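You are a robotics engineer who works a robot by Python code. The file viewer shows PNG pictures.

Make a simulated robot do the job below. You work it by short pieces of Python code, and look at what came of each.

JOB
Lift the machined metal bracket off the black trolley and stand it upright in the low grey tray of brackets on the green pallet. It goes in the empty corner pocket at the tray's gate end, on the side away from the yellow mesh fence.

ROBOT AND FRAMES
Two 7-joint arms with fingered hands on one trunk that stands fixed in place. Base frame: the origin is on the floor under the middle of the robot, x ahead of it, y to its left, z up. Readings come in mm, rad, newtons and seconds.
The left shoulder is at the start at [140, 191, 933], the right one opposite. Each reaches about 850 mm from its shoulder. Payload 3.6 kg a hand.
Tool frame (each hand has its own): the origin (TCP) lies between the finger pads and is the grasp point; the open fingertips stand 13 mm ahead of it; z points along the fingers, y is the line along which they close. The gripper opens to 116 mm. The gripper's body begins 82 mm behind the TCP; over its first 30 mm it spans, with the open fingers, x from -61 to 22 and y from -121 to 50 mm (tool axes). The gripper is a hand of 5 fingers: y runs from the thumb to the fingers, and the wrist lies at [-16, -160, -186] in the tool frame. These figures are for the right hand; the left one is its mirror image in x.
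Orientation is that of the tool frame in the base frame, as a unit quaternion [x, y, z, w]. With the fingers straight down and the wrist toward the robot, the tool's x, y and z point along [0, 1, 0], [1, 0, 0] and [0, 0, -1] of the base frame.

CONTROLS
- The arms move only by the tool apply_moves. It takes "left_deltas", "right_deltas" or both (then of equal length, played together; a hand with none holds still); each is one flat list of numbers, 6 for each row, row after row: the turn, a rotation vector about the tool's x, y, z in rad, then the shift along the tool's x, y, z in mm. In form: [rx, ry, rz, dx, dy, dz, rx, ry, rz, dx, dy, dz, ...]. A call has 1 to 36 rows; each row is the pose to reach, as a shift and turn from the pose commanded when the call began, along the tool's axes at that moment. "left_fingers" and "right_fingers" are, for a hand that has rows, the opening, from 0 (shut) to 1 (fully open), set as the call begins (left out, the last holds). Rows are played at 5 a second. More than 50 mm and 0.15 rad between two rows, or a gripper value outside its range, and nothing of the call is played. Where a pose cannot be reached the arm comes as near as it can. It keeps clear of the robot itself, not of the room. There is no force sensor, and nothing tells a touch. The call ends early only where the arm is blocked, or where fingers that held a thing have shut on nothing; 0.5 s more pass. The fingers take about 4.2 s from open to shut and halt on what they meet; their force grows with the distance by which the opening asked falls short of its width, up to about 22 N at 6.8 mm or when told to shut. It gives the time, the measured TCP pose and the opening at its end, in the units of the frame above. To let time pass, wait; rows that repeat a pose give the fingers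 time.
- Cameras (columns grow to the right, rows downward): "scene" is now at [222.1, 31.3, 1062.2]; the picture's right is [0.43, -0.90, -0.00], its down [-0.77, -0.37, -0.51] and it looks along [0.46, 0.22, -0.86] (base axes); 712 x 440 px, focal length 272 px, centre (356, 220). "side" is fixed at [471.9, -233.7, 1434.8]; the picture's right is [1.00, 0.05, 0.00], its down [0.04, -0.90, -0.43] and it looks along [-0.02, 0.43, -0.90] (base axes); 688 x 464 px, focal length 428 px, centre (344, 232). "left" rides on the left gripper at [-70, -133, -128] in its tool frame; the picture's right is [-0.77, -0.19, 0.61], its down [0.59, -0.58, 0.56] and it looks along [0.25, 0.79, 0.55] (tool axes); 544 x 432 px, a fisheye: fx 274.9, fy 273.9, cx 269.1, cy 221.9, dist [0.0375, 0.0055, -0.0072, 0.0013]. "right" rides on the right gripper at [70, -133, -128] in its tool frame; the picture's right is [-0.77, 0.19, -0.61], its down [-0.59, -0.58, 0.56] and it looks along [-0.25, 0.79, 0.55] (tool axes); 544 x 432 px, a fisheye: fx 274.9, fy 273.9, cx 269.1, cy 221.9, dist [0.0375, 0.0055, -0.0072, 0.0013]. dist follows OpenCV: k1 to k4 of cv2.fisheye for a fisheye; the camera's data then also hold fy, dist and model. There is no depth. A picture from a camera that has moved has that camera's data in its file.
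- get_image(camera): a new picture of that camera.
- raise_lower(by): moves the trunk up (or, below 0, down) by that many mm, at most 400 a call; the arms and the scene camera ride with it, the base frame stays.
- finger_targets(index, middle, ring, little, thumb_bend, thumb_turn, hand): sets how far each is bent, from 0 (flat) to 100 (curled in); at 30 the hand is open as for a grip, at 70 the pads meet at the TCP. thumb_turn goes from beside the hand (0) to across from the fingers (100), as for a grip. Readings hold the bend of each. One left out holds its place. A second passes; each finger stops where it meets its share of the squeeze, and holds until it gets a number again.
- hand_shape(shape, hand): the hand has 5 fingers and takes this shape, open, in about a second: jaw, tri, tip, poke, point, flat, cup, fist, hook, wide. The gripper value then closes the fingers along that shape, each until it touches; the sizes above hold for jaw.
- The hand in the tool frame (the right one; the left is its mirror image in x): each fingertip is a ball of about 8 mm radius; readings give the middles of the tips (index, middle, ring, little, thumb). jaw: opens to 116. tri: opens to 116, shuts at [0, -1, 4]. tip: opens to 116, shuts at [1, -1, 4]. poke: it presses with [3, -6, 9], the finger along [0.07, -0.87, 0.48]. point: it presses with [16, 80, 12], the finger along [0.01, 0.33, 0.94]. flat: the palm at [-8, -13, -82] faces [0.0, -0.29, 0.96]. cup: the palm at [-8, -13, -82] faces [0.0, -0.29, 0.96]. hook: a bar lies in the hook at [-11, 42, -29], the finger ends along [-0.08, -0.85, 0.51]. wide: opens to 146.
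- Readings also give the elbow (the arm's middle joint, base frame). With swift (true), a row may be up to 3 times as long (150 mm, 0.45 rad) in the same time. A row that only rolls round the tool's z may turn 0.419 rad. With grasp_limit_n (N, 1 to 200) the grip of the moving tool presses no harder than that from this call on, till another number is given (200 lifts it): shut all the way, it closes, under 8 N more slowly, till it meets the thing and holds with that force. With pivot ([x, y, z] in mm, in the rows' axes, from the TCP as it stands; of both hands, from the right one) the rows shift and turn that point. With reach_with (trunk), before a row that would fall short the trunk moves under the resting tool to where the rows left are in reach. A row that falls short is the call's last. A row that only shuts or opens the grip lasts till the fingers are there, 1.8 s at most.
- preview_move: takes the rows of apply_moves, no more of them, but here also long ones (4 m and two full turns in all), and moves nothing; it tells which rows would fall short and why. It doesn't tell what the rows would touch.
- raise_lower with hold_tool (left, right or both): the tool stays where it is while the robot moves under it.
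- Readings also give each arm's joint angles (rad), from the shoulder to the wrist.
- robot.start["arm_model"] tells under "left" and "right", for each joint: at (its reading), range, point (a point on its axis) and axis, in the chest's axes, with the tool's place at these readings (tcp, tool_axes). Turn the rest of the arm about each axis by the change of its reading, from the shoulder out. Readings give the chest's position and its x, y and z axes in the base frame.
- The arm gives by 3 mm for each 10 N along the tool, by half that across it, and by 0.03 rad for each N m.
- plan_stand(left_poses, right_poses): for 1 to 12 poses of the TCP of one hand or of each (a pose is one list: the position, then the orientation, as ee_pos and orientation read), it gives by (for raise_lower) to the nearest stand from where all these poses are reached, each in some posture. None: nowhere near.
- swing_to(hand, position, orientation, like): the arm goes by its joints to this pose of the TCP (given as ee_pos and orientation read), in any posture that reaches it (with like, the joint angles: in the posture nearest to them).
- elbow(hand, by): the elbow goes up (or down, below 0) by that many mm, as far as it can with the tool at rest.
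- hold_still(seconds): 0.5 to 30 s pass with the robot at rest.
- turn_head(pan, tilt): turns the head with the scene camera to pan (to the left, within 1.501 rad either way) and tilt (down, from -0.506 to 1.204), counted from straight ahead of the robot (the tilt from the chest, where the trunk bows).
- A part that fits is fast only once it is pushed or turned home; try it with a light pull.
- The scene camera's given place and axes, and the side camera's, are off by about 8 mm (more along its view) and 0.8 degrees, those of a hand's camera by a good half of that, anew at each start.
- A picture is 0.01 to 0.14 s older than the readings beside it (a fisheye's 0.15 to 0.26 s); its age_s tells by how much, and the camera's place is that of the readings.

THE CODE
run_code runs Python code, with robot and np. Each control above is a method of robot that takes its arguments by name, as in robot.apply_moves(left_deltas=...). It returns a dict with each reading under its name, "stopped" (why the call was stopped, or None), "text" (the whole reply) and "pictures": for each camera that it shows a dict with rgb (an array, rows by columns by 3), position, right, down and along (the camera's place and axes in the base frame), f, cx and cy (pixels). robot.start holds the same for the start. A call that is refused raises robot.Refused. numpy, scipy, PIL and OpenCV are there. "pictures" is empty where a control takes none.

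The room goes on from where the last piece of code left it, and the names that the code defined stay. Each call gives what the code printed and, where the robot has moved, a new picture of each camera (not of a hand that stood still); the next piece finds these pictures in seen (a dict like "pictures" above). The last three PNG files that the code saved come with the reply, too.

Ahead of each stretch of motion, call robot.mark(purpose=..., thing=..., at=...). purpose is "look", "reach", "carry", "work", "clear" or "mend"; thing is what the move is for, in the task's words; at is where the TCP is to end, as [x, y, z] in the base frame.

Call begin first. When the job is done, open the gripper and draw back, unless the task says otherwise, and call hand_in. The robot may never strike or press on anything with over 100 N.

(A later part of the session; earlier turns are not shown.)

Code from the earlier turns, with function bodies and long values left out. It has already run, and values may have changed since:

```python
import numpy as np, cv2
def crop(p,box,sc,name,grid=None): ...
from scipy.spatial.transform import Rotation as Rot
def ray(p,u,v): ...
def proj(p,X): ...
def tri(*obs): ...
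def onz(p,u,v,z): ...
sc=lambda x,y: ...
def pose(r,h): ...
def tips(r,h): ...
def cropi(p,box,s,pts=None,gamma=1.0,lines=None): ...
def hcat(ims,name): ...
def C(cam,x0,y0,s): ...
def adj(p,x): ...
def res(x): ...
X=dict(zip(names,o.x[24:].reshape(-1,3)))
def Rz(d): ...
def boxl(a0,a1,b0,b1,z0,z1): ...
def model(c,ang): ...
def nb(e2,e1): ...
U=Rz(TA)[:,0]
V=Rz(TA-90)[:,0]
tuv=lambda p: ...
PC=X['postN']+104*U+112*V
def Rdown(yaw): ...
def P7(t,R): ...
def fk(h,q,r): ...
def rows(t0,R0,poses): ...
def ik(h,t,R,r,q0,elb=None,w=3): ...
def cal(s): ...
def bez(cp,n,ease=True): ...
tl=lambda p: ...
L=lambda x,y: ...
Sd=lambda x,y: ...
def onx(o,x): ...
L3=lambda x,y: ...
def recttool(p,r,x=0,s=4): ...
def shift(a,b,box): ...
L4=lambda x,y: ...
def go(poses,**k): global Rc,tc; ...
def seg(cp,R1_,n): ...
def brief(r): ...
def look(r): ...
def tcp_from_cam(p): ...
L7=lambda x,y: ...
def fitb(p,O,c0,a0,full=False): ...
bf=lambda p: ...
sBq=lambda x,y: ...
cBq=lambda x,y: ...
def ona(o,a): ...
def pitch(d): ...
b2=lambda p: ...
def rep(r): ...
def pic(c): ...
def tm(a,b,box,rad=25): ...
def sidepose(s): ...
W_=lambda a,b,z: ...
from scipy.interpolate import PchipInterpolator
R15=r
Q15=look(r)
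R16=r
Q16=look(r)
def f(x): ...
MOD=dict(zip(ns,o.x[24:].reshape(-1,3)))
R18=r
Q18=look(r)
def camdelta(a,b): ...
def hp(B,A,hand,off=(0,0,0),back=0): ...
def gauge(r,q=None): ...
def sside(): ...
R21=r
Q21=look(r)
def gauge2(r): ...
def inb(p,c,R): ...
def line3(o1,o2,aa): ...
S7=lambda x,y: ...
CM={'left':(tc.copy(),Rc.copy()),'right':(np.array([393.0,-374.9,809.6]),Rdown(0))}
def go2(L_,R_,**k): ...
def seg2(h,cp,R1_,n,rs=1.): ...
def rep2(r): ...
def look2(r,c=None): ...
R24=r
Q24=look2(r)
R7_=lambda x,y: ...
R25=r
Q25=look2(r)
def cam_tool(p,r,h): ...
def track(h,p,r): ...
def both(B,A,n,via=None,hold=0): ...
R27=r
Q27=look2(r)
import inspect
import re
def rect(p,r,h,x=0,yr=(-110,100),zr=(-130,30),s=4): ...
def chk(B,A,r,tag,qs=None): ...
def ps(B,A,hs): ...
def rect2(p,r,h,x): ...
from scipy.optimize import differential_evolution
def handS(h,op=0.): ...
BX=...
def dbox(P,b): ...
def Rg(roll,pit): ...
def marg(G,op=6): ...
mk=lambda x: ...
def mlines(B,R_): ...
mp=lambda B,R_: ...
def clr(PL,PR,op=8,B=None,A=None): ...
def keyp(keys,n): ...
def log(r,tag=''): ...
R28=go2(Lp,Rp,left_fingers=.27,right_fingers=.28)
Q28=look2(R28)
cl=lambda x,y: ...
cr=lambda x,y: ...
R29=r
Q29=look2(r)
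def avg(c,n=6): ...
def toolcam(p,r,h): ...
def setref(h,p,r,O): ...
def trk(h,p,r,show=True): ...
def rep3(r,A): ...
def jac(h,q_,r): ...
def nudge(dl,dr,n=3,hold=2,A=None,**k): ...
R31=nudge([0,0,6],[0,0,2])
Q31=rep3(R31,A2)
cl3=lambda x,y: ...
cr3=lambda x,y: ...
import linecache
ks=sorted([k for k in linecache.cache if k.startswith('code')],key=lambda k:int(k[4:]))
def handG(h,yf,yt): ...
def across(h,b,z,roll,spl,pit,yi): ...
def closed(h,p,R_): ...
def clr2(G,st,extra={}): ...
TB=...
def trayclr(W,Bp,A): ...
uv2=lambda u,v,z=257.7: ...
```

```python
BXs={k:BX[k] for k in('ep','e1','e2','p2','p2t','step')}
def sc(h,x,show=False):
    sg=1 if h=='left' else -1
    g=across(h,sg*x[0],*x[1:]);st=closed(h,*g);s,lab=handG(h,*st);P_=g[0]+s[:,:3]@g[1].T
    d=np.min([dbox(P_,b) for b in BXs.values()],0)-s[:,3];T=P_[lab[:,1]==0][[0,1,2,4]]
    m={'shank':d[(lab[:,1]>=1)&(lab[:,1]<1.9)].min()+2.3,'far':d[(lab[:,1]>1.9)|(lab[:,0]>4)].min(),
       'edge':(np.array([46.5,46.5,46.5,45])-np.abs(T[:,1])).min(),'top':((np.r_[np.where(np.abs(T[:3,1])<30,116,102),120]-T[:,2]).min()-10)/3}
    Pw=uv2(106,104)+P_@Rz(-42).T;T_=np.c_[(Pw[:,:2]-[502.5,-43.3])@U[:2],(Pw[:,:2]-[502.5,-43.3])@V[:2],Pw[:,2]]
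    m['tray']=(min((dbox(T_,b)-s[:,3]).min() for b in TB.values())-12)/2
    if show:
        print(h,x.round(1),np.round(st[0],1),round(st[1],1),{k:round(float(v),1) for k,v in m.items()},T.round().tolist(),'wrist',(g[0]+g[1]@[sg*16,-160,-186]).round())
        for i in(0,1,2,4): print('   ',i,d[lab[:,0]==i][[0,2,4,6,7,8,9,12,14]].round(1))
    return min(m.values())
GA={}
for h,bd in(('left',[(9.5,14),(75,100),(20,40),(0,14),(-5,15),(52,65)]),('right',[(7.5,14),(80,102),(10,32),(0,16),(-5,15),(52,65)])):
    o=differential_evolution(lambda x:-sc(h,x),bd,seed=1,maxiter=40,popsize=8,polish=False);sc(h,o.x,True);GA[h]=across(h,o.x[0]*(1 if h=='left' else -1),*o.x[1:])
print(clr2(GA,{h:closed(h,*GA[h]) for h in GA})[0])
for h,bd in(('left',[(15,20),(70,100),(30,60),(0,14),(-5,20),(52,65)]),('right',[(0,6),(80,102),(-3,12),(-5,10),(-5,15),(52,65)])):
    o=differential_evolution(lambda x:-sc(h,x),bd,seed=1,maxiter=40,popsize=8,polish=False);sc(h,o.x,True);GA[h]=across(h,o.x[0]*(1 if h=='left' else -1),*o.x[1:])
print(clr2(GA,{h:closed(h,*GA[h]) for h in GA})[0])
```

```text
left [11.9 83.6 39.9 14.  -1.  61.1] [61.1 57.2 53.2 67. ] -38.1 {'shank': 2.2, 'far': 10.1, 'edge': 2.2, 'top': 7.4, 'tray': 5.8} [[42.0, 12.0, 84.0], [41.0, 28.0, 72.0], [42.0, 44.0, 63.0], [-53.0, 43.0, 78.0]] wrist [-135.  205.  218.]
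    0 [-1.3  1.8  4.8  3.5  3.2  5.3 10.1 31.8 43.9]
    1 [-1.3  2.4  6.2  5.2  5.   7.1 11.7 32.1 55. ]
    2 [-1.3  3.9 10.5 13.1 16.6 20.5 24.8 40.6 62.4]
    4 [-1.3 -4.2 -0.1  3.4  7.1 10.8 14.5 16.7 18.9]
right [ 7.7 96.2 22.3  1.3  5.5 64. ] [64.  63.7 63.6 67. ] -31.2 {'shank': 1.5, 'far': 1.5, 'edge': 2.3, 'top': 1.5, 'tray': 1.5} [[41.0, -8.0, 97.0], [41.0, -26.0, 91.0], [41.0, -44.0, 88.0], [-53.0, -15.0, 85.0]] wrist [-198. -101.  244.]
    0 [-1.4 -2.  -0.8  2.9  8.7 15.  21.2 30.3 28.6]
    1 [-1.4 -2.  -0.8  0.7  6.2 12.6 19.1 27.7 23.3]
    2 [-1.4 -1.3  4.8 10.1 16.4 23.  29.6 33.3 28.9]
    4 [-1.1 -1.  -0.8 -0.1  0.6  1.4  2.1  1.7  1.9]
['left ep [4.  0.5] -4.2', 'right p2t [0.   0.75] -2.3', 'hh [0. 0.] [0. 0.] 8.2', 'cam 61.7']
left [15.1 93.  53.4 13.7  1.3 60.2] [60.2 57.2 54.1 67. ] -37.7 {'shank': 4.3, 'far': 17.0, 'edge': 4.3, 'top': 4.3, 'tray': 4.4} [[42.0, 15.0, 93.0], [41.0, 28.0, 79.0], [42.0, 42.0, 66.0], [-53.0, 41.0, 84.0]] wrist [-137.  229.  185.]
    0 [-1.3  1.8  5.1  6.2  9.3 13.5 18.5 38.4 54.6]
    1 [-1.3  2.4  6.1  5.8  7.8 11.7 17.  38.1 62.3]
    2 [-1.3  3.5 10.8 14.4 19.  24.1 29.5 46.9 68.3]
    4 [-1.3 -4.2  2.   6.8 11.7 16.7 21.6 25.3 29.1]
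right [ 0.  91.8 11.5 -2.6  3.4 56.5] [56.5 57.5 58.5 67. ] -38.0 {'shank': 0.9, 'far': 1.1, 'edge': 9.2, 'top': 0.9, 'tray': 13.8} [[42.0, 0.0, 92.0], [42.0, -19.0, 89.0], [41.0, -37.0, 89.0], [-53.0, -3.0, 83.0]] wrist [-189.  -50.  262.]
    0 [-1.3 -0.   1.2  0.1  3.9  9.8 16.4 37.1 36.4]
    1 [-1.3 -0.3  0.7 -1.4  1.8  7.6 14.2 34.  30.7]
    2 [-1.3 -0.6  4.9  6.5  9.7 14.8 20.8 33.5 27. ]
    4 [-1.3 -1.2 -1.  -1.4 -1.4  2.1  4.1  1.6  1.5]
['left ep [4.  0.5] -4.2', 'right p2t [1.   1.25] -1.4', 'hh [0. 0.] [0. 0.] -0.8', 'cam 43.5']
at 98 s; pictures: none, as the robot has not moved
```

```python
def hq(B,A,h,off=(0,0,0),back=0):
    p,R_=GA[h];R_=Rz(A)@R_;return np.array(B,float)+Rz(A)@(p+off)-back*R_[:,2],R_
def ps2(B,A,hs): return robot.plan_stand(**{h+'_poses':[P7(*hq(B,A,h))] for h in hs}).get('by')
for xl,xr in(([13,91,42,3,5.5,60],[6,96,16,0,5,61]),([12,92,37,6,6,60],[7,96,20,1,5.5,62.5]),([14,92,45,2,5,59],[5,95,13,-1,4,59.5])):
    sc('left',np.array(xl,float),True);sc('right',np.array(xr,float),True)
    GA={'left':across('left',*xl),'right':across('right',-xr[0],*xr[1:])}
    print(clr2(GA,{h:closed(h,*GA[h]) for h in GA})[0],[(A_,ps2(uv2(106,108),A_,['left','right'])) for A_ in(-45,-40,-35)])
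```

```text
left [13.  91.  42.   3.   5.5 60. ] [60.  59.4 58.8 67. ] -35.2 {'shank': -0.5, 'far': -0.6, 'edge': 2.8, 'top': 5.0, 'tray': 8.2} [[42.0, 13.0, 91.0], [42.0, 28.0, 79.0], [41.0, 44.0, 70.0], [-53.0, 18.0, 78.0]] wrist [-189.  158.  201.]
    0 [-1.3 -0.9 -0.5 -2.8 -0.3  5.7 12.3 32.  25. ]
    1 [-1.3 -0.7 -0.2 -2.4  0.8  6.8 13.5 33.4 34.9]
    2 [-1.3  1.2  7.8 11.2 15.3 19.9 25.  40.6 49.5]
    4 [-1.2 -1.3 -1.3 -1.4 -1.4 -1.4 -0.6  0.3  2. ]
right [ 6. 96. 16.  0.  5. 61.] [61.  61.1 61.4 67. ] -34.0 {'shank': 0.8, 'far': -0.5, 'edge': 3.5, 'top': 0.3, 'tray': 8.1} [[41.0, -6.0, 96.0], [41.0, -25.0, 92.0], [41.0, -43.0, 91.0], [-53.0, -12.0, 85.0]] wrist [-195.  -78.  255.]
    0 [-1.3 -1.4 -0.3  3.   8.7 15.1 21.6 33.8 33. ]
    1 [-1.3 -1.4 -1.5 -0.3  5.3 11.9 18.5 31.3 27.6]
    2 [-1.4 -1.5  6.4 11.8 18.  23.  28.6 32.5 27.9]
    4 [-1.2 -1.  -0.7 -0.4  0.3  0.5  0.6 -0.5  0.8]
['left p2t [0.   1.25] -2.8', 'right p2t [1. 1.] -1.5', 'hh [10.  0.] [10.  0.] -8.9', 'cam -8.9'] [(-45, -400.0), (-40, -400.0), (-35, -400.0)]
left [12. 92. 37.  6.  6. 60.] [60.  58.5 57.1 67. ] -35.7 {'shank': -0.2, 'far': -1.3, 'edge': 2.1, 'top': 4.7, 'tray': 11.3} [[42.0, 12.0, 92.0], [42.0, 28.0, 82.0], [41.0, 44.0, 73.0], [-53.0, 23.0, 78.0]] wrist [-183.  158.  211.]
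    0 [-1.3 -0.7 -0.1 -2.5 -0.1  5.9 12.5 32.9 25.9]
    1 [-1.3 -0.3  0.8 -0.7  2.6  8.4 15.  35.1 33.9]
    2 [-1.3  1.5  7.3 10.  13.5 18.1 23.7 40.8 48.5]
    4 [-1.3 -1.5 -1.8 -2.1 -2.3 -2.5 -1.3 -0.5  0.9]
right [ 7.  96.  20.   1.   5.5 62.5] [62.5 62.3 62.3 67. ] -32.7 {'shank': 0.9, 'far': 0.4, 'edge': 2.8, 'top': 1.2, 'tray': 4.0} [[41.0, -7.0, 97.0], [41.0, -26.0, 91.0], [41.0, -44.0, 89.0], [-53.0, -14.0, 84.0]] wrist [-197.  -93.  247.]
    0 [-1.4 -1.8 -0.8  2.7  8.4 14.7 21.1 31.6 30.1]
    1 [-1.4 -1.7 -1.4 -0.3  5.2 11.7 18.3 29.  24.3]
    2 [-1.4 -1.5  4.9 10.2 16.5 23.1 29.7 32.8 28.1]
    4 [-1.2 -0.9 -0.7 -0.2  0.4  0.9  1.5  0.7  1. ]
['left p2t [0.   1.25] -2.5', 'right p2t [0.   0.75] -2.0', 'hh [10.  0.] [10.  0.] 1.9', 'cam 1.9'] [(-45, -400.0), (-40, -400.0), (-35, -400.0)]
left [14. 92. 45.  2.  5. 59.] [59.  58.6 58.4 67. ] -36.0 {'shank': 0.6, 'far': -0.3, 'edge': 2.9, 'top': 4.7, 'tray': 7.3} [[42.0, 14.0, 92.0], [42.0, 28.0, 80.0], [41.0, 44.0, 69.0], [-53.0, 17.0, 79.0]] wrist [-188.  162.  196.]
    0 [-1.3 -0.7 -0.  -1.4  1.3  7.1 13.6 33.7 27.7]
    1 [-1.3 -0.5  0.2 -1.5  1.4  7.3 13.9 33.8 38. ]
    2 [-1.3  1.4  8.4 12.  16.4 21.2 26.3 41.5 51.9]
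    4 [-1.3 -1.3 -1.3 -1.4 -1.5 -1.7 -0.3  0.9  3.1]
right [ 5.  95.  13.  -1.   4.  59.5] [59.5 59.9 60.5 67. ] -35.2 {'shank': 1.3, 'far': -1.5, 'edge': 4.3, 'top': 0.1, 'tray': 10.5} [[42.0, -5.0, 95.0], [42.0, -24.0, 92.0], [41.0, -42.0, 92.0], [-53.0, -10.0, 86.0]] wrist [-192.  -65.  262.]
    0 [-1.3 -0.9 -0.   2.3  7.7 14.1 20.7 36.5 35.3]
    1 [-1.3 -1.  -0.8 -0.2  4.9 11.3 18.  33.8 30.7]
    2 [-1.3 -1.   7.1 12.3 16.2 21.3 27.1 33.5 28.8]
    4 [-1.2 -1.1 -1.  -0.9  0.1  0.8  0.1 -1.5  0.5]
['left ep [4.   1.75] -1.7', 'right e2 [4.  2.5] -1.5', 'hh [10.  0.] [10.  0.] -13.9', 'cam -13.9'] [(-45, -400.0), (-40, -400.0), (-35, -400.0)]
at 98 s; pictures: scene, side
```

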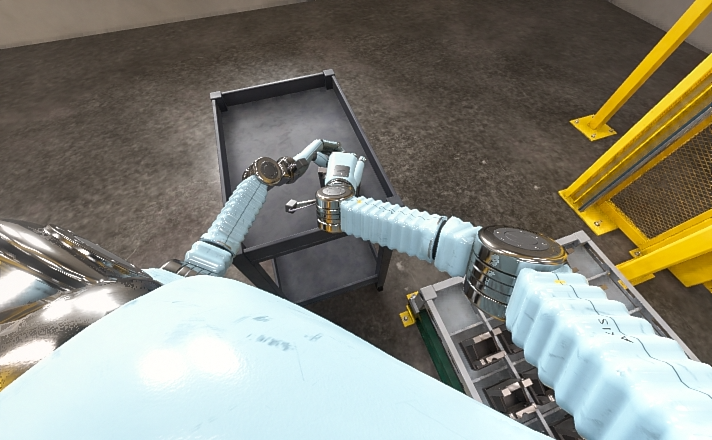

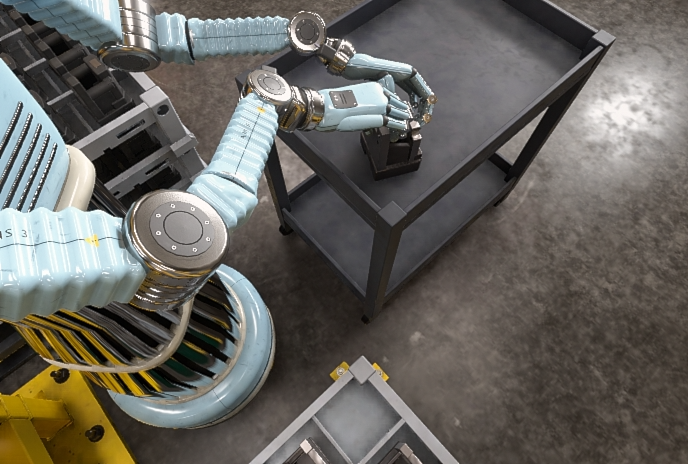

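```python
B2=np.array([535.5,297.2,688.8]);A2=19.7
xl,xr=[11.5,90,39,9,3,60],[7,95.5,20,1.5,5,62]
sc('left',np.array(xl,float),True);sc('right',np.array(xr,float),True)
GA={'left':across('left',*xl),'right':across('right',-xr[0],*xr[1:])}
print(clr2(GA,{h:closed(h,*GA[h]) for h in GA})[0],GA['left'][0],GA['right'][0])
inB=lambda P_:(b2(P_[0]),Rz(A2).T@P_[1])
def keyq(keys,n):
    ts=[k[0] for k in keys];R0_=keys[0][2]
    v=PchipInterpolator(ts,np.array([np.r_[k[1],Rot.from_matrix(k[2]@R0_.T).as_rotvec()] for k in keys]))(np.arange(1,n+1))
    return [(W_(*x[:3]),Rz(A2)@Rot.from_rotvec(x[3:]).as_matrix()@R0_) for x in v]
g=lambda h,back,da=0,db=0:(GA[h][0]+[da,db,0]-back*GA[h][1][:,2]*[0,1,1],GA[h][1])
l0,r0=inB(CM['left']),inB(CM['right']);print(l0[0],r0[0])
L1=keyq([(0,*l0),(2,np.array([27.5,2,92]),l0[1]),(4,np.array([27,8,97]),l0[1]),(8,np.array([27,45,118]),Rg(46,-2)),(11,np.array([23,66,123]),Rz(-2)@Rg(44,-1))],11)
Rr1=keyq([(0,*r0),(2,np.array([-37.5,-2,111]),r0[1]),(4,np.array([-37,-3,113]),r0[1]),(11,np.array([-36,-20,135]),Rg(-11,8))],11)
L2=keyq([(0,*inB(L1[-1])),(6,np.array([13,67,124]),Rz(-5)@Rg(42,0)),(16,*g('left',42,2,3)),(20,*g('left',18,1,1.5)),(24,*g('left',0,0,1)),(25,*g('left',0,0,1))],25)
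Rr2=keyq([(0,*inB(Rr1[-1])),(6,np.array([-31,-27,137]),Rg(-15,7)),(16,*g('right',40,3)),(20,*g('right',17,2.5)),(24,*g('right',0,1.5)),(25,*g('right',0,1.5))],25)
for i,(a,b) in enumerate(zip(L1,Rr1)):
    y=min(14+2.76*(i+1),25.5);print(i,clr2({'left':inB(a),'right':inB(b)},{h:(y,-y) for h in GA})[0])
for i,(a,b) in enumerate(zip(L2,Rr2)):
    y=min(25.5+2.76*(i+1),66);print(i,clr2({'left':inB(a),'right':inB(b)},{h:(y,-y) for h in GA})[0],clr2({'left':inB(a),'right':inB(b)},{h:(66,-67) for h in GA})[0][:2])
print(robot.preview_move(left_deltas=rows(*CM['left'],L1+L2),right_deltas=rows(*CM['right'],Rr1+Rr2))['text'])
```

```text
left [11.5 90.  39.   9.   3.  60. ] [60.  57.6 55.3 67. ] -36.3 {'shank': -2.7, 'far': 2.5, 'edge': 3.1, 'top': 5.3, 'tray': 9.3} [[42.0, 12.0, 90.0], [41.0, 27.0, 79.0], [42.0, 43.0, 70.0], [-53.0, 30.0, 80.0]] wrist [-165.  179.  215.]
    0 [-1.3  0.4  2.  -0.   0.4  5.2 11.4 33.1 33.6]
    1 [-1.3  1.   3.2  1.3  2.3  7.  13.  34.3 42.8]
    2 [-1.3  2.3  8.3 10.8 14.2 18.2 23.1 40.8 57.2]
    4 [-1.3 -2.7 -4.1 -5.  -4.  -1.   2.5  4.7  7. ]
right [ 7.  95.5 20.   1.5  5.  62. ] [62.  61.6 61.4 67. ] -33.2 {'shank': 1.3, 'far': -0.7, 'edge': 2.9, 'top': 1.4, 'tray': 4.1} [[41.0, -7.0, 96.0], [41.0, -26.0, 91.0], [41.0, -44.0, 88.0], [-53.0, -15.0, 85.0]] wrist [-194.  -96.  249.]
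    0 [-1.3 -1.5 -0.7  2.2  7.8 14.1 20.5 32.6 30.6]
    1 [-1.3 -1.4 -0.9 -0.5  4.7 11.1 17.7 30.2 25.2]
    2 [-1.4 -1.2  4.5  9.6 15.7 22.4 29.1 34.3 29.3]
    4 [-1.2 -1.1 -1.  -0.6 -0.2  0.2  0.6 -0.4 -0.1]
['left ep [4.   1.25] -5.0', 'right p2t [0.   0.75] -1.6', 'hh [0. 0.] [0. 0.] 3.6', 'cam 26.1'] [-16.59  29.92  86.94] [-20.58 -17.45  93.43]
[29.25  1.04 97.  ] [-38.21  -2.67 116.5 ]
0 ['left p2 [4. 0.] 0.2', 'right e2 [3. 0.] -3.0', 'hh [4.  1.5] [0. 1.] 3.2', 'cam 28.8']
1 ['left p2 [4. 0.] 3.7', 'right e2 [3. 0.] 0.0', 'hh [4.   1.25] [0.   0.75] 2.6', 'cam 29.4']
2 ['left p2t [4. 1.] 6.1', 'right e2 [3. 0.] 3.1', 'hh [4.   1.25] [0.  0.5] 2.9', 'cam 31.9']
3 ['left p2t [4. 1.] 6.8', 'right e2 [3. 0.] 6.0', 'hh [4.   0.75] [0.   0.25] 3.0', 'cam 36.8']
4 ['left p2t [4. 1.] 7.3', 'right e2 [3. 0.] 6.7', 'hh [4.   0.25] [0. 0.] 4.3', 'cam 44.4']
5 ['left p2t [4.   0.75] 8.3', 'right ep [4. 0.] 6.6', 'hh [4. 0.] [0. 0.] 8.8', 'cam 53.1']
6 ['left p2t [0. 0.] 9.5', 'right ep [4. 0.] 6.5', 'hh [4. 0.] [0. 0.] 18.6', 'cam 55.5']
7 ['left p2t [0. 0.] 10.4', 'right ep [4. 0.] 6.4', 'hh [4. 0.] [0. 0.] 29.6', 'cam 58.1']
8 ['left p2t [0. 0.] 13.2', 'right ep [4. 0.] 6.4', 'hh [4. 0.] [0. 0.] 39.9', 'cam 60.9']
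9 ['left p2t [0. 0.] 16.9', 'right ep [4. 0.] 6.6', 'hh [4. 0.] [0. 0.] 50.3', 'cam 64.8']
10 ['left p2 [0. 0.] 20.0', 'right e2 [4.   0.75] 8.0', 'hh [4. 0.] [0. 0.] 61.0', 'cam 70.5']
0 ['left e1 [4. 0.] 19.1', 'right e2 [4.   0.75] 9.7', 'hh [4. 0.] [0. 0.] 62.5', 'cam 71.5'] ['left e1 [4. 0.] 9.7', 'right p2t [1. 0.] 15.1']
1 ['left ep [4. 0.] 15.6', 'right e2 [4.   0.25] 11.3', 'hh [4. 0.] [0. 0.] 64.6', 'cam 72.4'] ['left e1 [4. 0.] 10.5', 'right p2t [1. 0.] 15.4']
2 ['left ep [4. 0.] 12.4', 'right e2 [4. 0.] 12.8', 'hh [4. 0.] [0. 0.] 67.3', 'cam 73.1'] ['left e1 [4. 0.] 11.3', 'right p2t [1. 0.] 15.6']
3 ['left ep [4. 0.] 9.5', 'right e2 [4. 0.] 14.4', 'hh [0. 0.] [0.   0.25] 69.7', 'cam 73.6'] ['left e1 [4. 0.] 12.1', 'right p2t [1. 0.] 15.8']
4 ['left ep [4. 0.] 7.8', 'right p2t [1. 0.] 14.8', 'hh [0. 0.] [0. 0.] 68.7', 'cam 73.8'] ['left e1 [4. 0.] 12.9', 'right p2t [1. 0.] 15.9']
5 ['left ep [4. 0.] 7.8', 'right p2t [1. 0.] 13.3', 'hh [0. 0.] [0. 0.] 67.3', 'cam 73.7'] ['left e1 [4. 0.] 13.9', 'right p2t [1. 0.] 15.8']
6 ['left ep [4. 0.] 8.4', 'right p2t [1. 0.] 12.1', 'hh [0. 0.] [0. 0.] 65.4', 'cam 73.3'] ['left e1 [4. 0.] 15.0', 'right p2t [1. 0.] 15.6']
7 ['left ep [4. 0.] 9.0', 'right p2t [1. 0.] 11.4', 'hh [0. 0.] [0. 0.] 63.0', 'cam 72.6'] ['left e1 [4. 0.] 16.5', 'right p2t [1. 0.] 15.4']
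8 ['left ep [4. 0.] 9.4', 'right p2t [1. 0.] 11.1', 'hh [0. 0.] [0. 0.] 60.3', 'cam 72.0'] ['left e1 [4. 0.] 18.4', 'right p2t [1. 0.] 15.1']
9 ['left ep [4. 0.] 10.7', 'right p2t [1. 0.] 10.7', 'hh [0. 0.] [0. 0.] 57.7', 'cam 71.5'] ['left ep [4. 0.] 20.5', 'right p2t [1. 0.] 14.9']
10 ['left ep [4. 0.] 13.7', 'right p2t [1. 0.] 10.4', 'hh [0. 0.] [0. 0.] 55.3', 'cam 71.1'] ['left ep [4. 0.] 22.8', 'right p2t [1. 0.] 14.7']
11 ['left p2t [0. 0.] 15.7', 'right p2t [1. 0.] 10.2', 'hh [0. 0.] [0. 0.] 53.1', 'cam 70.9'] ['left p2t [0. 0.] 21.8', 'right p2t [1. 0.] 14.6']
12 ['left p2t [0. 0.] 14.7', 'right p2t [1. 0.] 11.1', 'hh [0. 0.] [0. 0.] 51.4', 'cam 70.8'] ['left p2t [0. 0.] 18.6', 'right p2t [1. 0.] 14.5']
13 ['left p2t [0. 0.] 14.2', 'right p2t [1. 0.] 12.8', 'hh [0. 0.] [0. 0.] 50.1', 'cam 70.5'] ['left p2t [0. 0.] 15.7', 'right p2t [1. 0.] 14.3']
14 ['left p2t [0. 0.] 13.4', 'right p2t [1. 0.] 13.9', 'hh [0. 0.] [0. 0.] 48.8', 'cam 69.9'] ['left p2t [0. 0.] 13.4', 'right p2t [1. 0.] 13.9']
15 ['left p2t [0. 0.] 11.6', 'right p2t [1. 0.] 13.3', 'hh [0. 0.] [0. 0.] 47.3', 'cam 68.7'] ['left p2t [0. 0.] 11.6', 'right p2t [1. 0.] 13.3']
16 ['left p2t [0. 0.] 9.0', 'right p2t [1. 0.] 11.0', 'hh [0. 0.] [0. 0.] 43.6', 'cam 65.0'] ['left p2t [0. 0.] 9.0', 'right p2t [1. 0.] 11.0']
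17 ['left p2t [0. 0.] 6.4', 'right p2t [1. 0.] 7.5', 'hh [0. 0.] [0. 0.] 36.8', 'cam 58.3'] ['left p2t [0. 0.] 6.4', 'right p2t [1. 0.] 7.5']
18 ['left p2t [0. 0.] 5.9', 'right p2t [0. 0.] 5.5', 'hh [0. 0.] [0. 0.] 29.1', 'cam 50.7'] ['left p2t [0. 0.] 5.9', 'right p2t [0. 0.] 5.5']
19 ['left p2t [0. 0.] 5.7', 'right p2t [0.   0.25] 5.1', 'hh [0. 0.] [0. 0.] 22.7', 'cam 44.3'] ['left p2t [0. 0.] 5.7', 'right p2t [0.   0.25] 5.1']
20 ['left p2 [0. 0.] 5.4', 'right e2 [4.  2.5] 3.4', 'hh [0. 0.] [0. 0.] 17.0', 'cam 38.7'] ['left p2 [0. 0.] 5.4', 'right e2 [4.  2.5] 3.5']
21 ['left p2 [0. 0.] 5.1', 'right e2 [4.   2.75] 1.1', 'hh [0. 0.] [0. 0.] 11.3', 'cam 33.0'] ['left p2 [0. 0.] 5.1', 'right e2 [4.   2.75] 1.1']
22 ['left p2t [0.   1.25] 4.3', 'right e2 [4. 3.] -0.7', 'hh [0. 0.] [0. 0.] 6.8', 'cam 28.6'] ['left p2t [0.   1.25] 4.3', 'right e2 [4. 3.] -0.7']
23 ['left p2t [0.   1.25] 3.6', 'right e2 [4. 3.] -1.4', 'hh [0. 0.] [0. 0.] 5.1', 'cam 26.8'] ['left p2t [0.   1.25] 3.6', 'right e2 [4. 3.] -1.4']
24 ['left p2t [0.   1.25] 3.6', 'right e2 [4. 3.] -1.4', 'hh [0. 0.] [0. 0.] 5.1', 'cam 26.8'] ['left p2t [0.   1.25] 3.6', 'right e2 [4. 3.] -1.4']
every row is in reach
left fingertips at the last pose, as now bent (base frame): [[524.0, 315.0, 778.0], [522.0, 328.0, 766.0], [521.0, 346.0, 759.0], [517.0, 367.0, 761.0], [495.0, 316.0, 772.0]]
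right fingertips at the last pose, as now bent (base frame): [[531.0, 288.0, 780.0], [538.0, 272.0, 774.0], [545.0, 255.0, 775.0], [554.0, 236.0, 783.0], [508.0, 270.0, 778.0]]
at 98 s; pictures: scene, side
```

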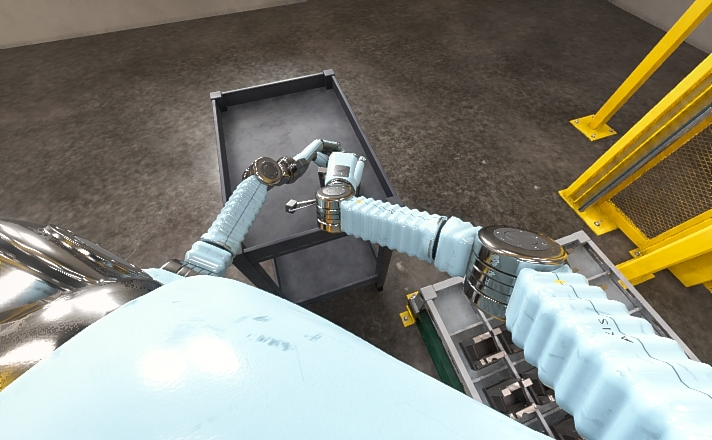

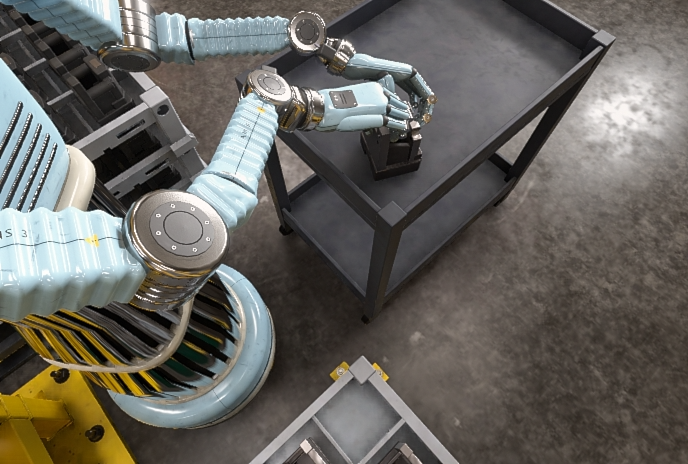

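```python
xl=[11.5,92,39,8,5.5,60.5];sc('left',np.array(xl,float),True)
GA['left']=across('left',*xl);print(clr2(GA,{h:closed(h,*GA[h]) for h in GA})[0])
L2=keyq([(0,*inB(L1[-1])),(6,np.array([13,67,124]),Rz(-5)@Rg(42,1)),(15,*g('left',42,2,3)),(21,*g('left',13,1,1)),(22,*g('left',13,1,1))],22)
Rr2=keyq([(0,*inB(Rr1[-1])),(6,np.array([-31,-27,137]),Rg(-15,7)),(15,*g('right',40,3)),(21,*g('right',14,1.5)),(22,*g('right',14,1.5))],22)
robot.mark(purpose='mend',thing='machined metal bracket',at=hq(B2,A2,'left')[0].round().tolist())
r=go2(L1,Rr1,left_fingers=.3,right_fingers=.3);rep2(r)
if r['stopped'] is None and all(np.linalg.norm(pose(r,h)[0]-CM[h][0])<5 for h in CM):
    r=go2(L2,Rr2,left_fingers=1.,right_fingers=1.);rep2(r)
R32=r;log(r,'32');Q32=look2(r);print(r['chest axes'])
```

```text
left [11.5 92.  39.   8.   5.5 60.5] [60.5 58.4 56.5 67. ] -35.6 {'shank': -1.3, 'far': 0.4, 'edge': 3.2, 'top': 4.6, 'tray': 10.3} [[41.0, 12.0, 92.0], [42.0, 27.0, 81.0], [41.0, 43.0, 72.0], [-53.0, 26.0, 79.0]] wrist [-176.  170.  209.]
    0 [-1.3 -0.4  0.6 -1.8  0.3  6.  12.6 33.6 29. ]
    1 [-1.3  0.1  1.6 -0.3  2.2  7.8 14.2 34.7 38.1]
    2 [-1.3  1.6  7.4 10.1 13.7 18.  23.3 40.8 52.8]
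    4 [-1.3 -2.  -2.7 -3.2 -3.6 -2.4  0.4  2.2  4.2]
['left ep [4.  1.5] -3.6', 'right p2t [0.   0.75] -1.6', 'hh [0. 0.] [0. 0.] 3.1', 'cam 16.9']
None 100.8 chest [22.3, 0.9, 1222.3]
  left w 35.1 off [0.86 0.34 0.6 ] [-7.09 -5.23 -4.93] elbow [67.4, 368.9, 959.4] [0.047, 0.572, 0.241, 1.449, 1.279, -0.707, 0.07]
    tool y [24.8, 25.0, 26.4, 28.5, -26.2] brk [[48.0, 56.0, 125.0], [49.0, 69.0, 113.0], [51.0, 86.0, 105.0], [54.0, 108.0, 104.0], [-2.0, 65.0, 121.0]]
  right w 36.4 off [0.98 1.1  0.3 ] [-0.23  0.06 -2.99] elbow [313.0, -115.4, 1060.8] [1.124, 0.019, -1.471, 1.269, 0.016, -1.014, 1.71]
    tool y [24.3, 26.4, 25.9, 27.5, -26.0] brk [[-10.0, -10.0, 134.0], [-8.0, -27.0, 132.0], [-9.0, -46.0, 134.0], [-10.0, -66.0, 147.0], [-60.0, -18.0, 128.0]]
None 105.5 chest [22.3, 0.9, 1221.9]
  left w 115.6 off [ 1.08 -0.15 -1.01] [ 0.8  -3.65 -1.79] elbow [33.7, 340.1, 944.4] [-0.059, 0.48, 0.187, 1.571, 1.192, -0.592, -0.014]
    tool y [66.1, 65.8, 66.1, 65.6, -66.6] brk [[49.0, 23.0, 103.0], [51.0, 35.0, 90.0], [53.0, 53.0, 83.0], [54.0, 77.0, 89.0], [-82.0, 39.0, 88.0]]
  right w 115.0 off [ 0.5   0.33 -0.53] [-3.96 -4.12 -1.6 ] elbow [307.7, -123.6, 1047.0] [1.077, 0.028, -1.44, 1.117, 0.03, -0.733, 1.752]
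    tool y [65.3, 64.8, 67.5, 65.4, -66.3] brk [[47.0, -12.0, 110.0], [47.0, -29.0, 105.0], [49.0, -49.0, 102.0], [46.0, -71.0, 115.0], [-84.0, -20.0, 97.0]]
side crop 284 56
[[0.9975, 0.0, -0.0708], [0.0, 1.0, -0.0004], [0.0708, 0.0004, 0.9975]]
at 106 s; pictures: scene, right, left, side, a.png, b.png, c.png
```

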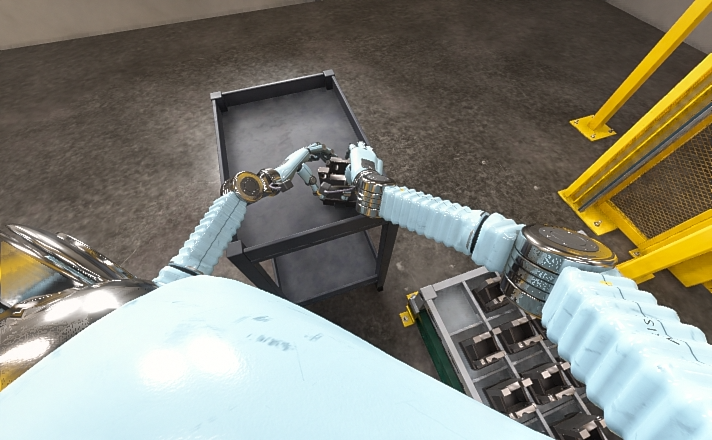

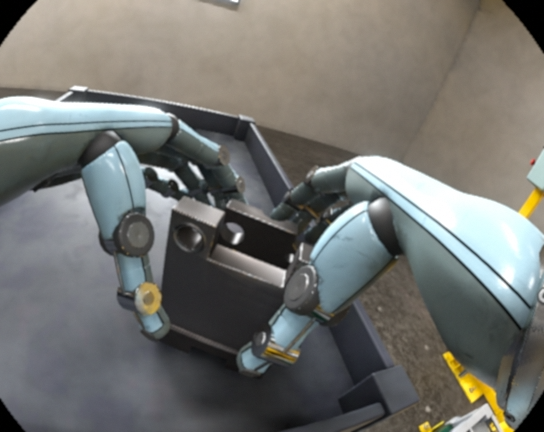

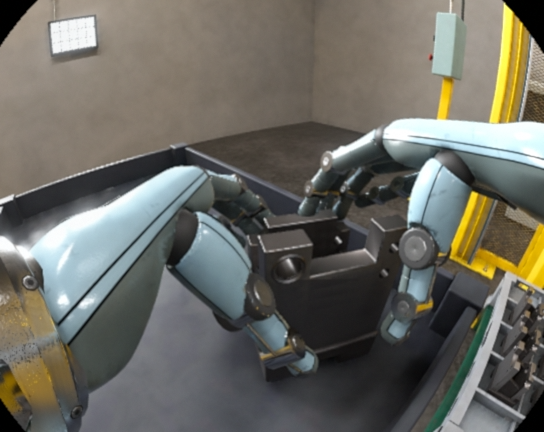

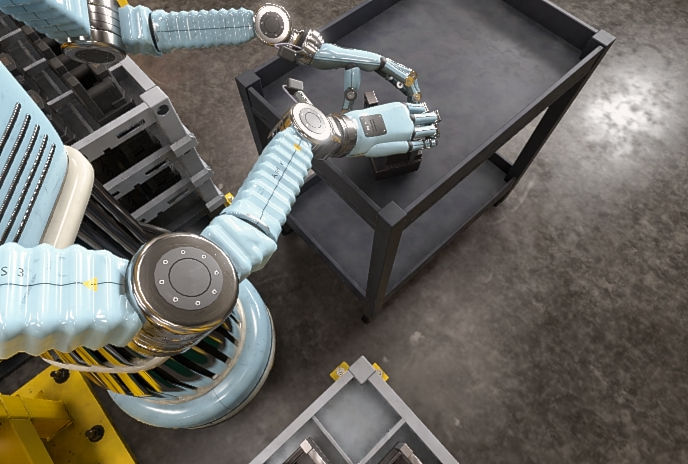

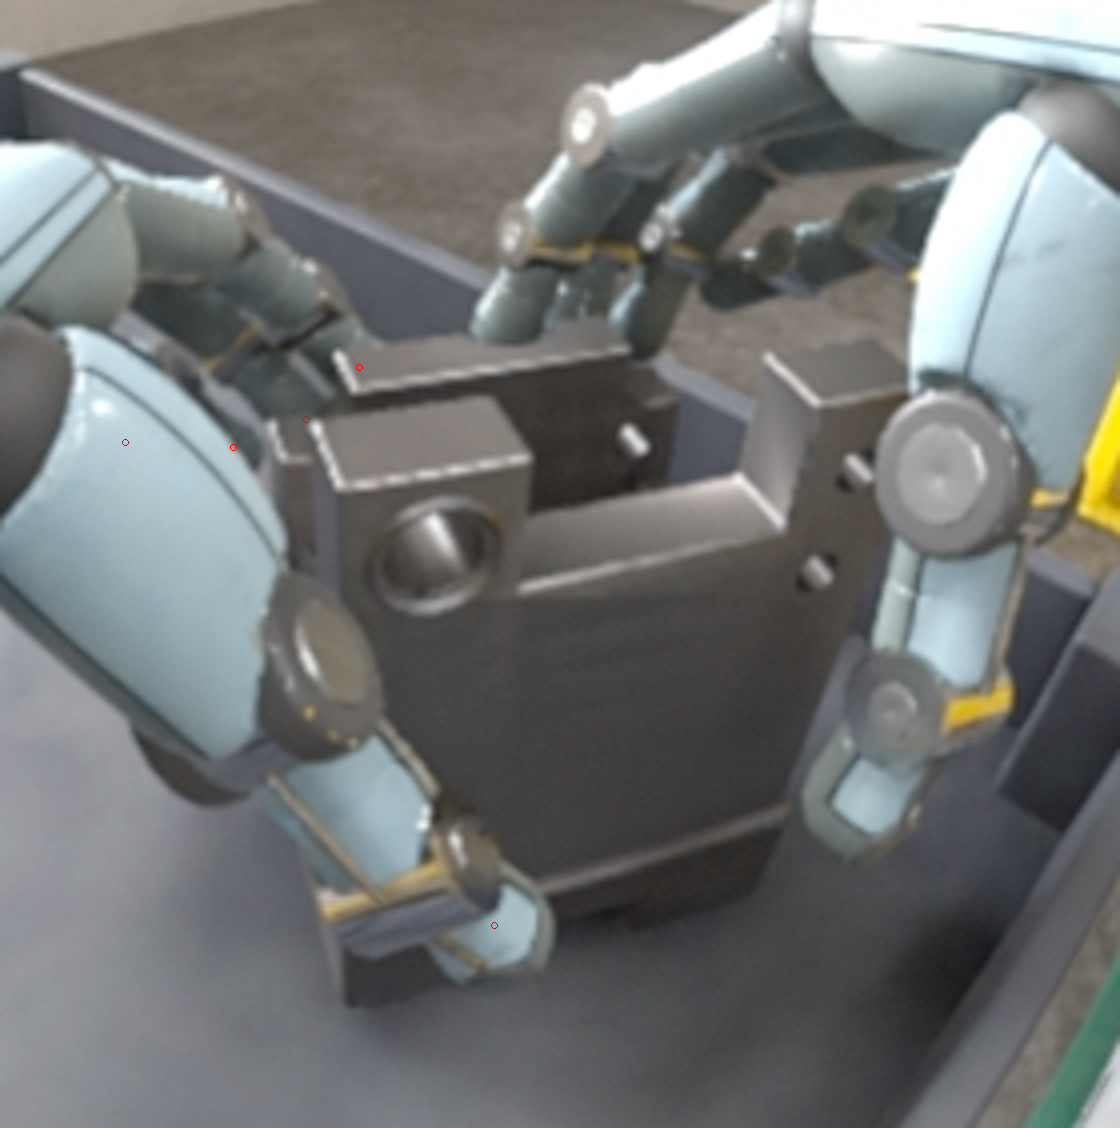

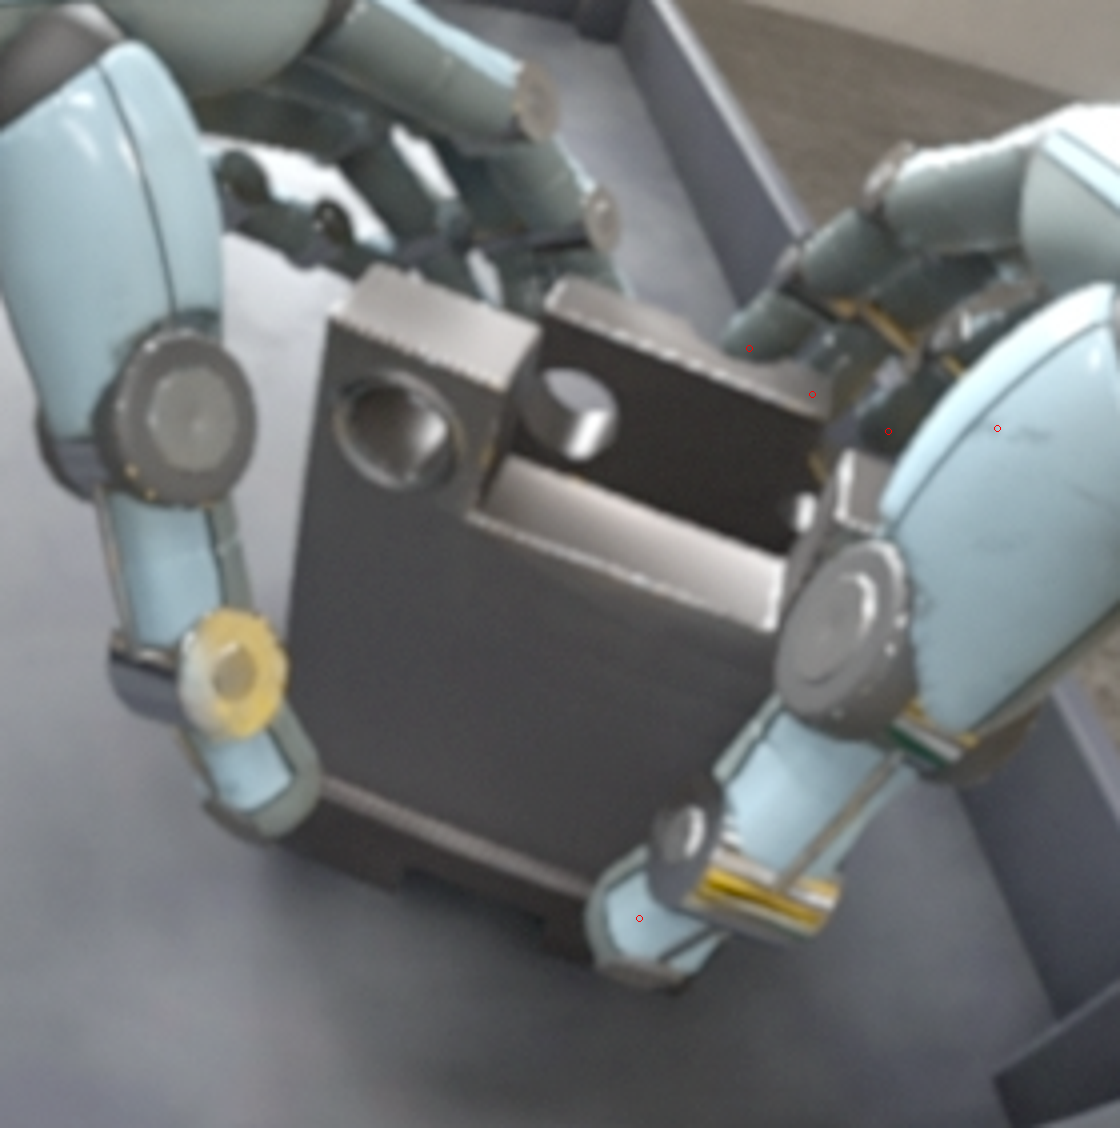

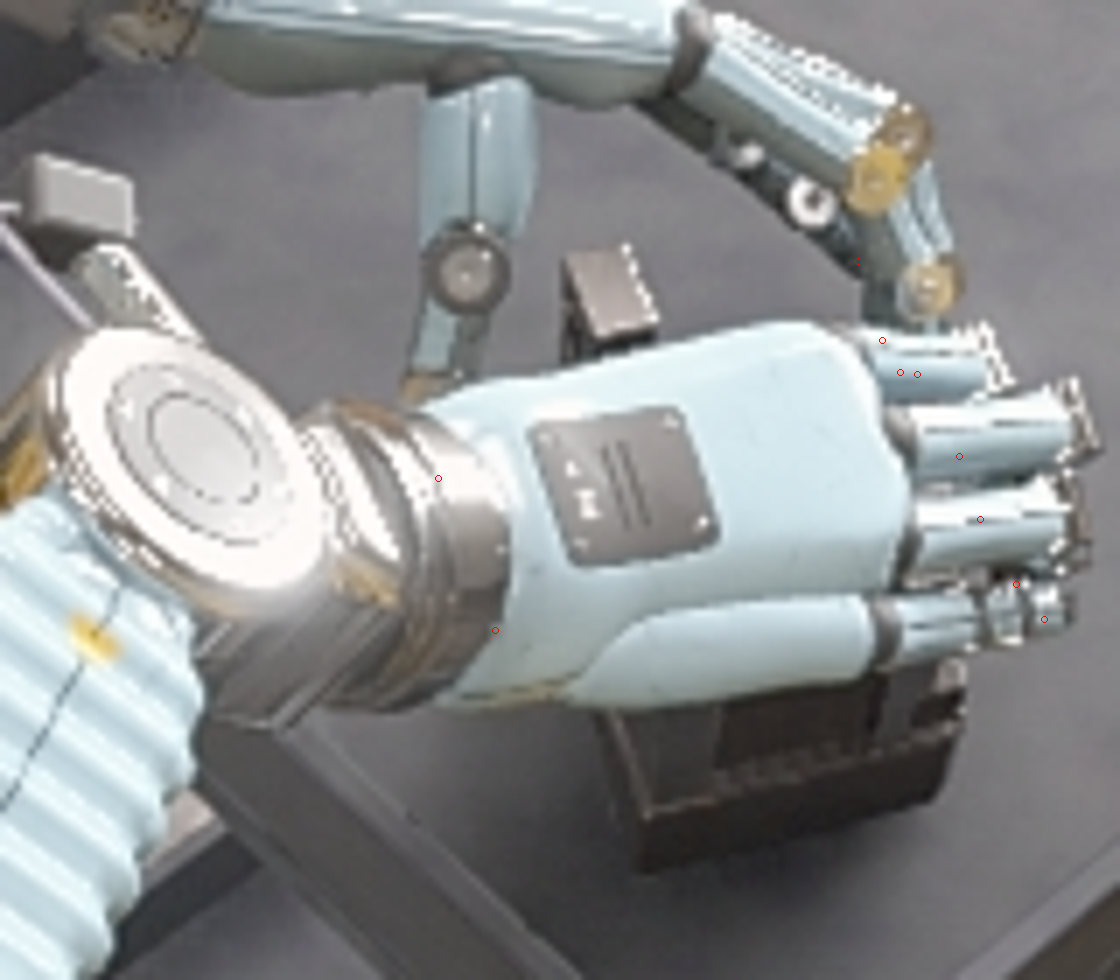

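```python
OL={'e1ol':cl(337,491),'e1or':cl(533,455),'e1il':cl(312,422),'e1in':cl(490,395),'e2if':cl(765,354),'e2of':cl(818,406),'sadL':cl(518,594),'sad':cl(786,528),'sadRi':cl(739,476),'ring':cl(435,556),'h1':cl(857,470),'h2':cl(817,573),'bbfl':cl(346,1007),'bbnl':cl(753,895),'p2ni':cl(630,350)}
OR={'ring':cr(397,430),'e1ol':cr(331,314),'e1il':cr(373,264),'e1or':cr(505,389),'e1in':cr(541,325),'sadL':cr(469,517),'sad':cr(772,630),'sadRi':cr(786,558),'p2ni':cr(826,417)}
for p_,O in((Q32['left'],OL),(Q32['right'],OR)):
    o=fitb(p_,O,B2,A2);print(b2(o[0]),o[2:])
for n in OR:
    if n in OL: o=tri((Q32['left'],*OL[n]),(Q32['right'],*OR[n]));print(n,b2(o[0])-MOD[n],o[1])
for n,h,a,b in(('MCP','right',cl(940,470),cr(835,625)),('IP','right',cl(892,708),cr(680,835)),('PIP','right',cl(583,125),cr(882,178)),('DIP','right',cl(511,235),cr(787,268)),('MCP','left',cl(330,660),cr(186,418)),('IP','left',cl(470,862),cr(235,672))):
    o=tri((Q32['left'],*a),(Q32['right'],*b));t_,M_=pose(R32,h);print(n,h,(o[0]-t_)@M_,b2(o[0]),o[1])
```

```text
[ 0.47  1.85 -0.18] (np.float64(19.076688524776472), array([0., 0.]), np.float64(1.6238235193872583))
[2.55 1.19 0.53] (np.float64(19.99792714155968), array([ 0., -0.]), np.float64(1.201220001729979))
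ring [ 3.19  1.47 -2.22] [0.8, 0.8]
e1ol [ 5.03  1.73 -2.13] [0.9, 0.9]
e1il [ 2.67  1.23 -0.06] [0.5, 0.5]
e1or [ 2.75  0.79 -0.23] [0.5, 0.5]
e1in [ 2.46  1.7  -0.48] [0.9, 0.9]
sadL [ 2.99  1.39 -1.86] [0.9, 0.9]
sad [ 2.52  1.26 -1.11] [0.9, 0.9]
sadRi [ 2.59  0.84 -0.47] [1.4, 1.4]
p2ni [1.72 1.27 0.28] [1.0, 1.0]
MCP right [ 14.29 -49.37 -47.15] [-72.01 -24.28 150.77] [0.7, 0.7]
IP right [  8.68 -63.86 -15.36] [-83.68 -18.73 117.83] [0.8, 0.8]
PIP right [ 18.2   60.26 -47.26] [ 37.1  -21.04 161.64] [0.8, 0.8]
DIP right [ 15.46  70.69 -14.21] [ 50.28 -12.45 130.63] [0.3, 0.3]
MCP left [-14.63 -50.07 -46.7 ] [-67.29  58.8  137.53] [0.9, 0.9]
IP left [ -8.23 -63.38 -13.68] [-79.62  43.73 107.05] [1.6, 1.6]
at 106 s; pictures: none, as the robot has not moved
```

```python
B2=W_(1.0,1.3,0);A2=19.6
def bothq(B,A,n,hold=0,off={'left':(0,0,0),'right':(0,0,0)},**k):
    o=[]
    for h in('left','right'):
        t_,M_=hq(B,A,h,off[h]);s=seg2(h,[t_],M_,n);o.append(s+[s[-1]]*hold)
    return go2(*o,**k)
robot.mark(purpose='reach',thing='machined metal bracket',at=hq(B2,A2,'left')[0].round().tolist())
OFF={'left':np.array([-1.2,0,0.]),'right':np.array([-0.3,0,0.])}
r=bothq(B2,A2,4,off=OFF);rep2(r);log(r,'in');print(r['chest axes'])
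if r['stopped'] is None and all(np.linalg.norm(pose(r,h)[0]-CM[h][0])<3.5 for h in CM):
    for h in('right','left'):
        r=robot.finger_targets(index=75,middle=75,ring=70,little=60,thumb_bend=90,hand=h);rep2(r)
    r=robot.hold_still(seconds=1.5);rep2(r)
R33=r;log(r,'33');Q33=look2(r);print(r['chest axes'],r['left_bend'],r['right_bend'],r['left_fingertips'],r['right_fingertips'])
```

```text
None 106.8 chest [22.4, 0.9, 1221.9]
  left w 115.7 off [ 0.86  0.39 -0.46] [-0.3  -3.52 -3.14] elbow [34.5, 336.1, 939.4] [-0.054, 0.461, 0.171, 1.548, 1.192, -0.571, -0.037]
    tool y [66.1, 65.8, 66.1, 65.6, -66.6] brk [[47.0, 14.0, 93.0], [49.0, 27.0, 80.0], [51.0, 44.0, 74.0], [52.0, 69.0, 79.0], [-84.0, 30.0, 78.0]]
  right w 115.0 off [-1.09  0.48  0.57] [-3.36 -3.97 -3.23] elbow [299.2, -111.9, 1041.9] [1.054, -0.009, -1.442, 1.059, -0.003, -0.707, 1.763]
    tool y [65.3, 64.8, 67.5, 65.4, -66.3] brk [[43.0, -7.0, 98.0], [43.0, -24.0, 93.0], [46.0, -44.0, 90.0], [43.0, -66.0, 103.0], [-88.0, -15.0, 85.0]]
[[0.9975, 0.0, -0.0709], [0.0, 1.0, -0.0004], [0.0709, 0.0004, 0.9975]]
None 108.5 chest [22.4, 0.4, 1220.8]
  left w 115.7 off [ 1.51 -0.48 -1.66] [-0.3  -3.52 -3.14] elbow [34.5, 336.1, 939.4] [-0.052, 0.461, 0.171, 1.548, 1.19, -0.572, -0.033]
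    tool y [64.7, 65.8, 66.1, 65.6, -66.6] brk [[46.0, 12.0, 91.0], [49.0, 26.0, 79.0], [51.0, 43.0, 73.0], [52.0, 68.0, 78.0], [-84.0, 29.0, 77.0]]
  right w 84.4 off [ 1.35 -2.2   0.57] [-11.34   0.45   4.04] elbow [298.8, -114.6, 1040.4] [1.047, -0.009, -1.436, 1.054, -0.021, -0.709, 1.773]
    tool y [60.4, 60.2, 58.8, 60.4, -38.6] brk [[41.0, -2.0, 99.0], [41.0, -23.0, 91.0], [40.0, -45.0, 90.0], [40.0, -73.0, 98.0], [-57.0, -13.0, 85.0]]
None 109.7 chest [22.4, 0.5, 1220.8]
  left w 84.6 off [ 2.87  1.27 -0.76] [-13.84  -2.45   1.71] elbow [32.5, 332.5, 940.5] [-0.054, 0.459, 0.171, 1.543, 1.204, -0.557, -0.058]
    tool y [58.2, 56.0, 54.0, 62.1, -41.2] brk [[41.0, 10.0, 93.0], [41.0, 28.0, 81.0], [41.0, 45.0, 71.0], [51.0, 74.0, 72.0], [-57.0, 23.0, 78.0]]
  right w 84.4 off [ 1.26 -2.16  0.67] [-12.19  -1.41   2.64] elbow [298.8, -114.6, 1040.4] [1.045, -0.005, -1.436, 1.058, -0.024, -0.707, 1.775]
    tool y [60.4, 60.2, 59.5, 60.0, -38.6] brk [[41.0, -2.0, 99.0], [41.0, -23.0, 92.0], [40.0, -45.0, 91.0], [40.0, -75.0, 99.0], [-57.0, -13.0, 85.0]]
None 111.2 chest [21.9, 0.3, 1220.9]
  left w 87.4 off [ 1.53  0.47 -1.66] [-12.66   0.33   6.06] elbow [30.7, 333.7, 938.7] [-0.058, 0.457, 0.171, 1.545, 1.21, -0.555, -0.066]
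    tool y [60.2, 58.5, 56.2, 58.0, -40.7] brk [[41.0, 10.0, 94.0], [42.0, 26.0, 80.0], [42.0, 44.0, 70.0], [46.0, 72.0, 71.0], [-58.0, 24.0, 79.0]]
  right w 84.4 off [ 1.35 -2.2   0.67] [-13.57  -0.01   0.79] elbow [295.7, -118.1, 1040.0] [1.044, -0.007, -1.435, 1.054, -0.028, -0.705, 1.775]
    tool y [60.4, 60.2, 59.2, 53.7, -38.0] brk [[41.0, -2.0, 99.0], [41.0, -23.0, 92.0], [40.0, -45.0, 91.0], [34.0, -70.0, 96.0], [-57.0, -13.0, 85.0]]
side crop 284 63
[[0.9975, 0.0, -0.071], [0.0, 1.0, -0.0003], [0.071, 0.0003, 0.9975]] [33.0, 35.0, 38.0, 37.0, 37.0, 97.0] [33.0, 34.0, 35.0, 40.0, 61.0, 97.0] [[-12.9, 60.2, 6.0], [8.5, 58.5, 6.3], [28.2, 56.2, 2.6], [50.0, 58.0, -16.1], [-3.5, -40.7, 6.8]] [[16.5, 60.4, 6.9], [-5.7, 60.2, 6.5], [-26.0, 59.2, 0.0], [-47.7, 53.7, -14.2], [3.6, -38.0, 7.6]]
at 111 s; pictures: scene, right, left, side, a.png, b.png, c.png
```

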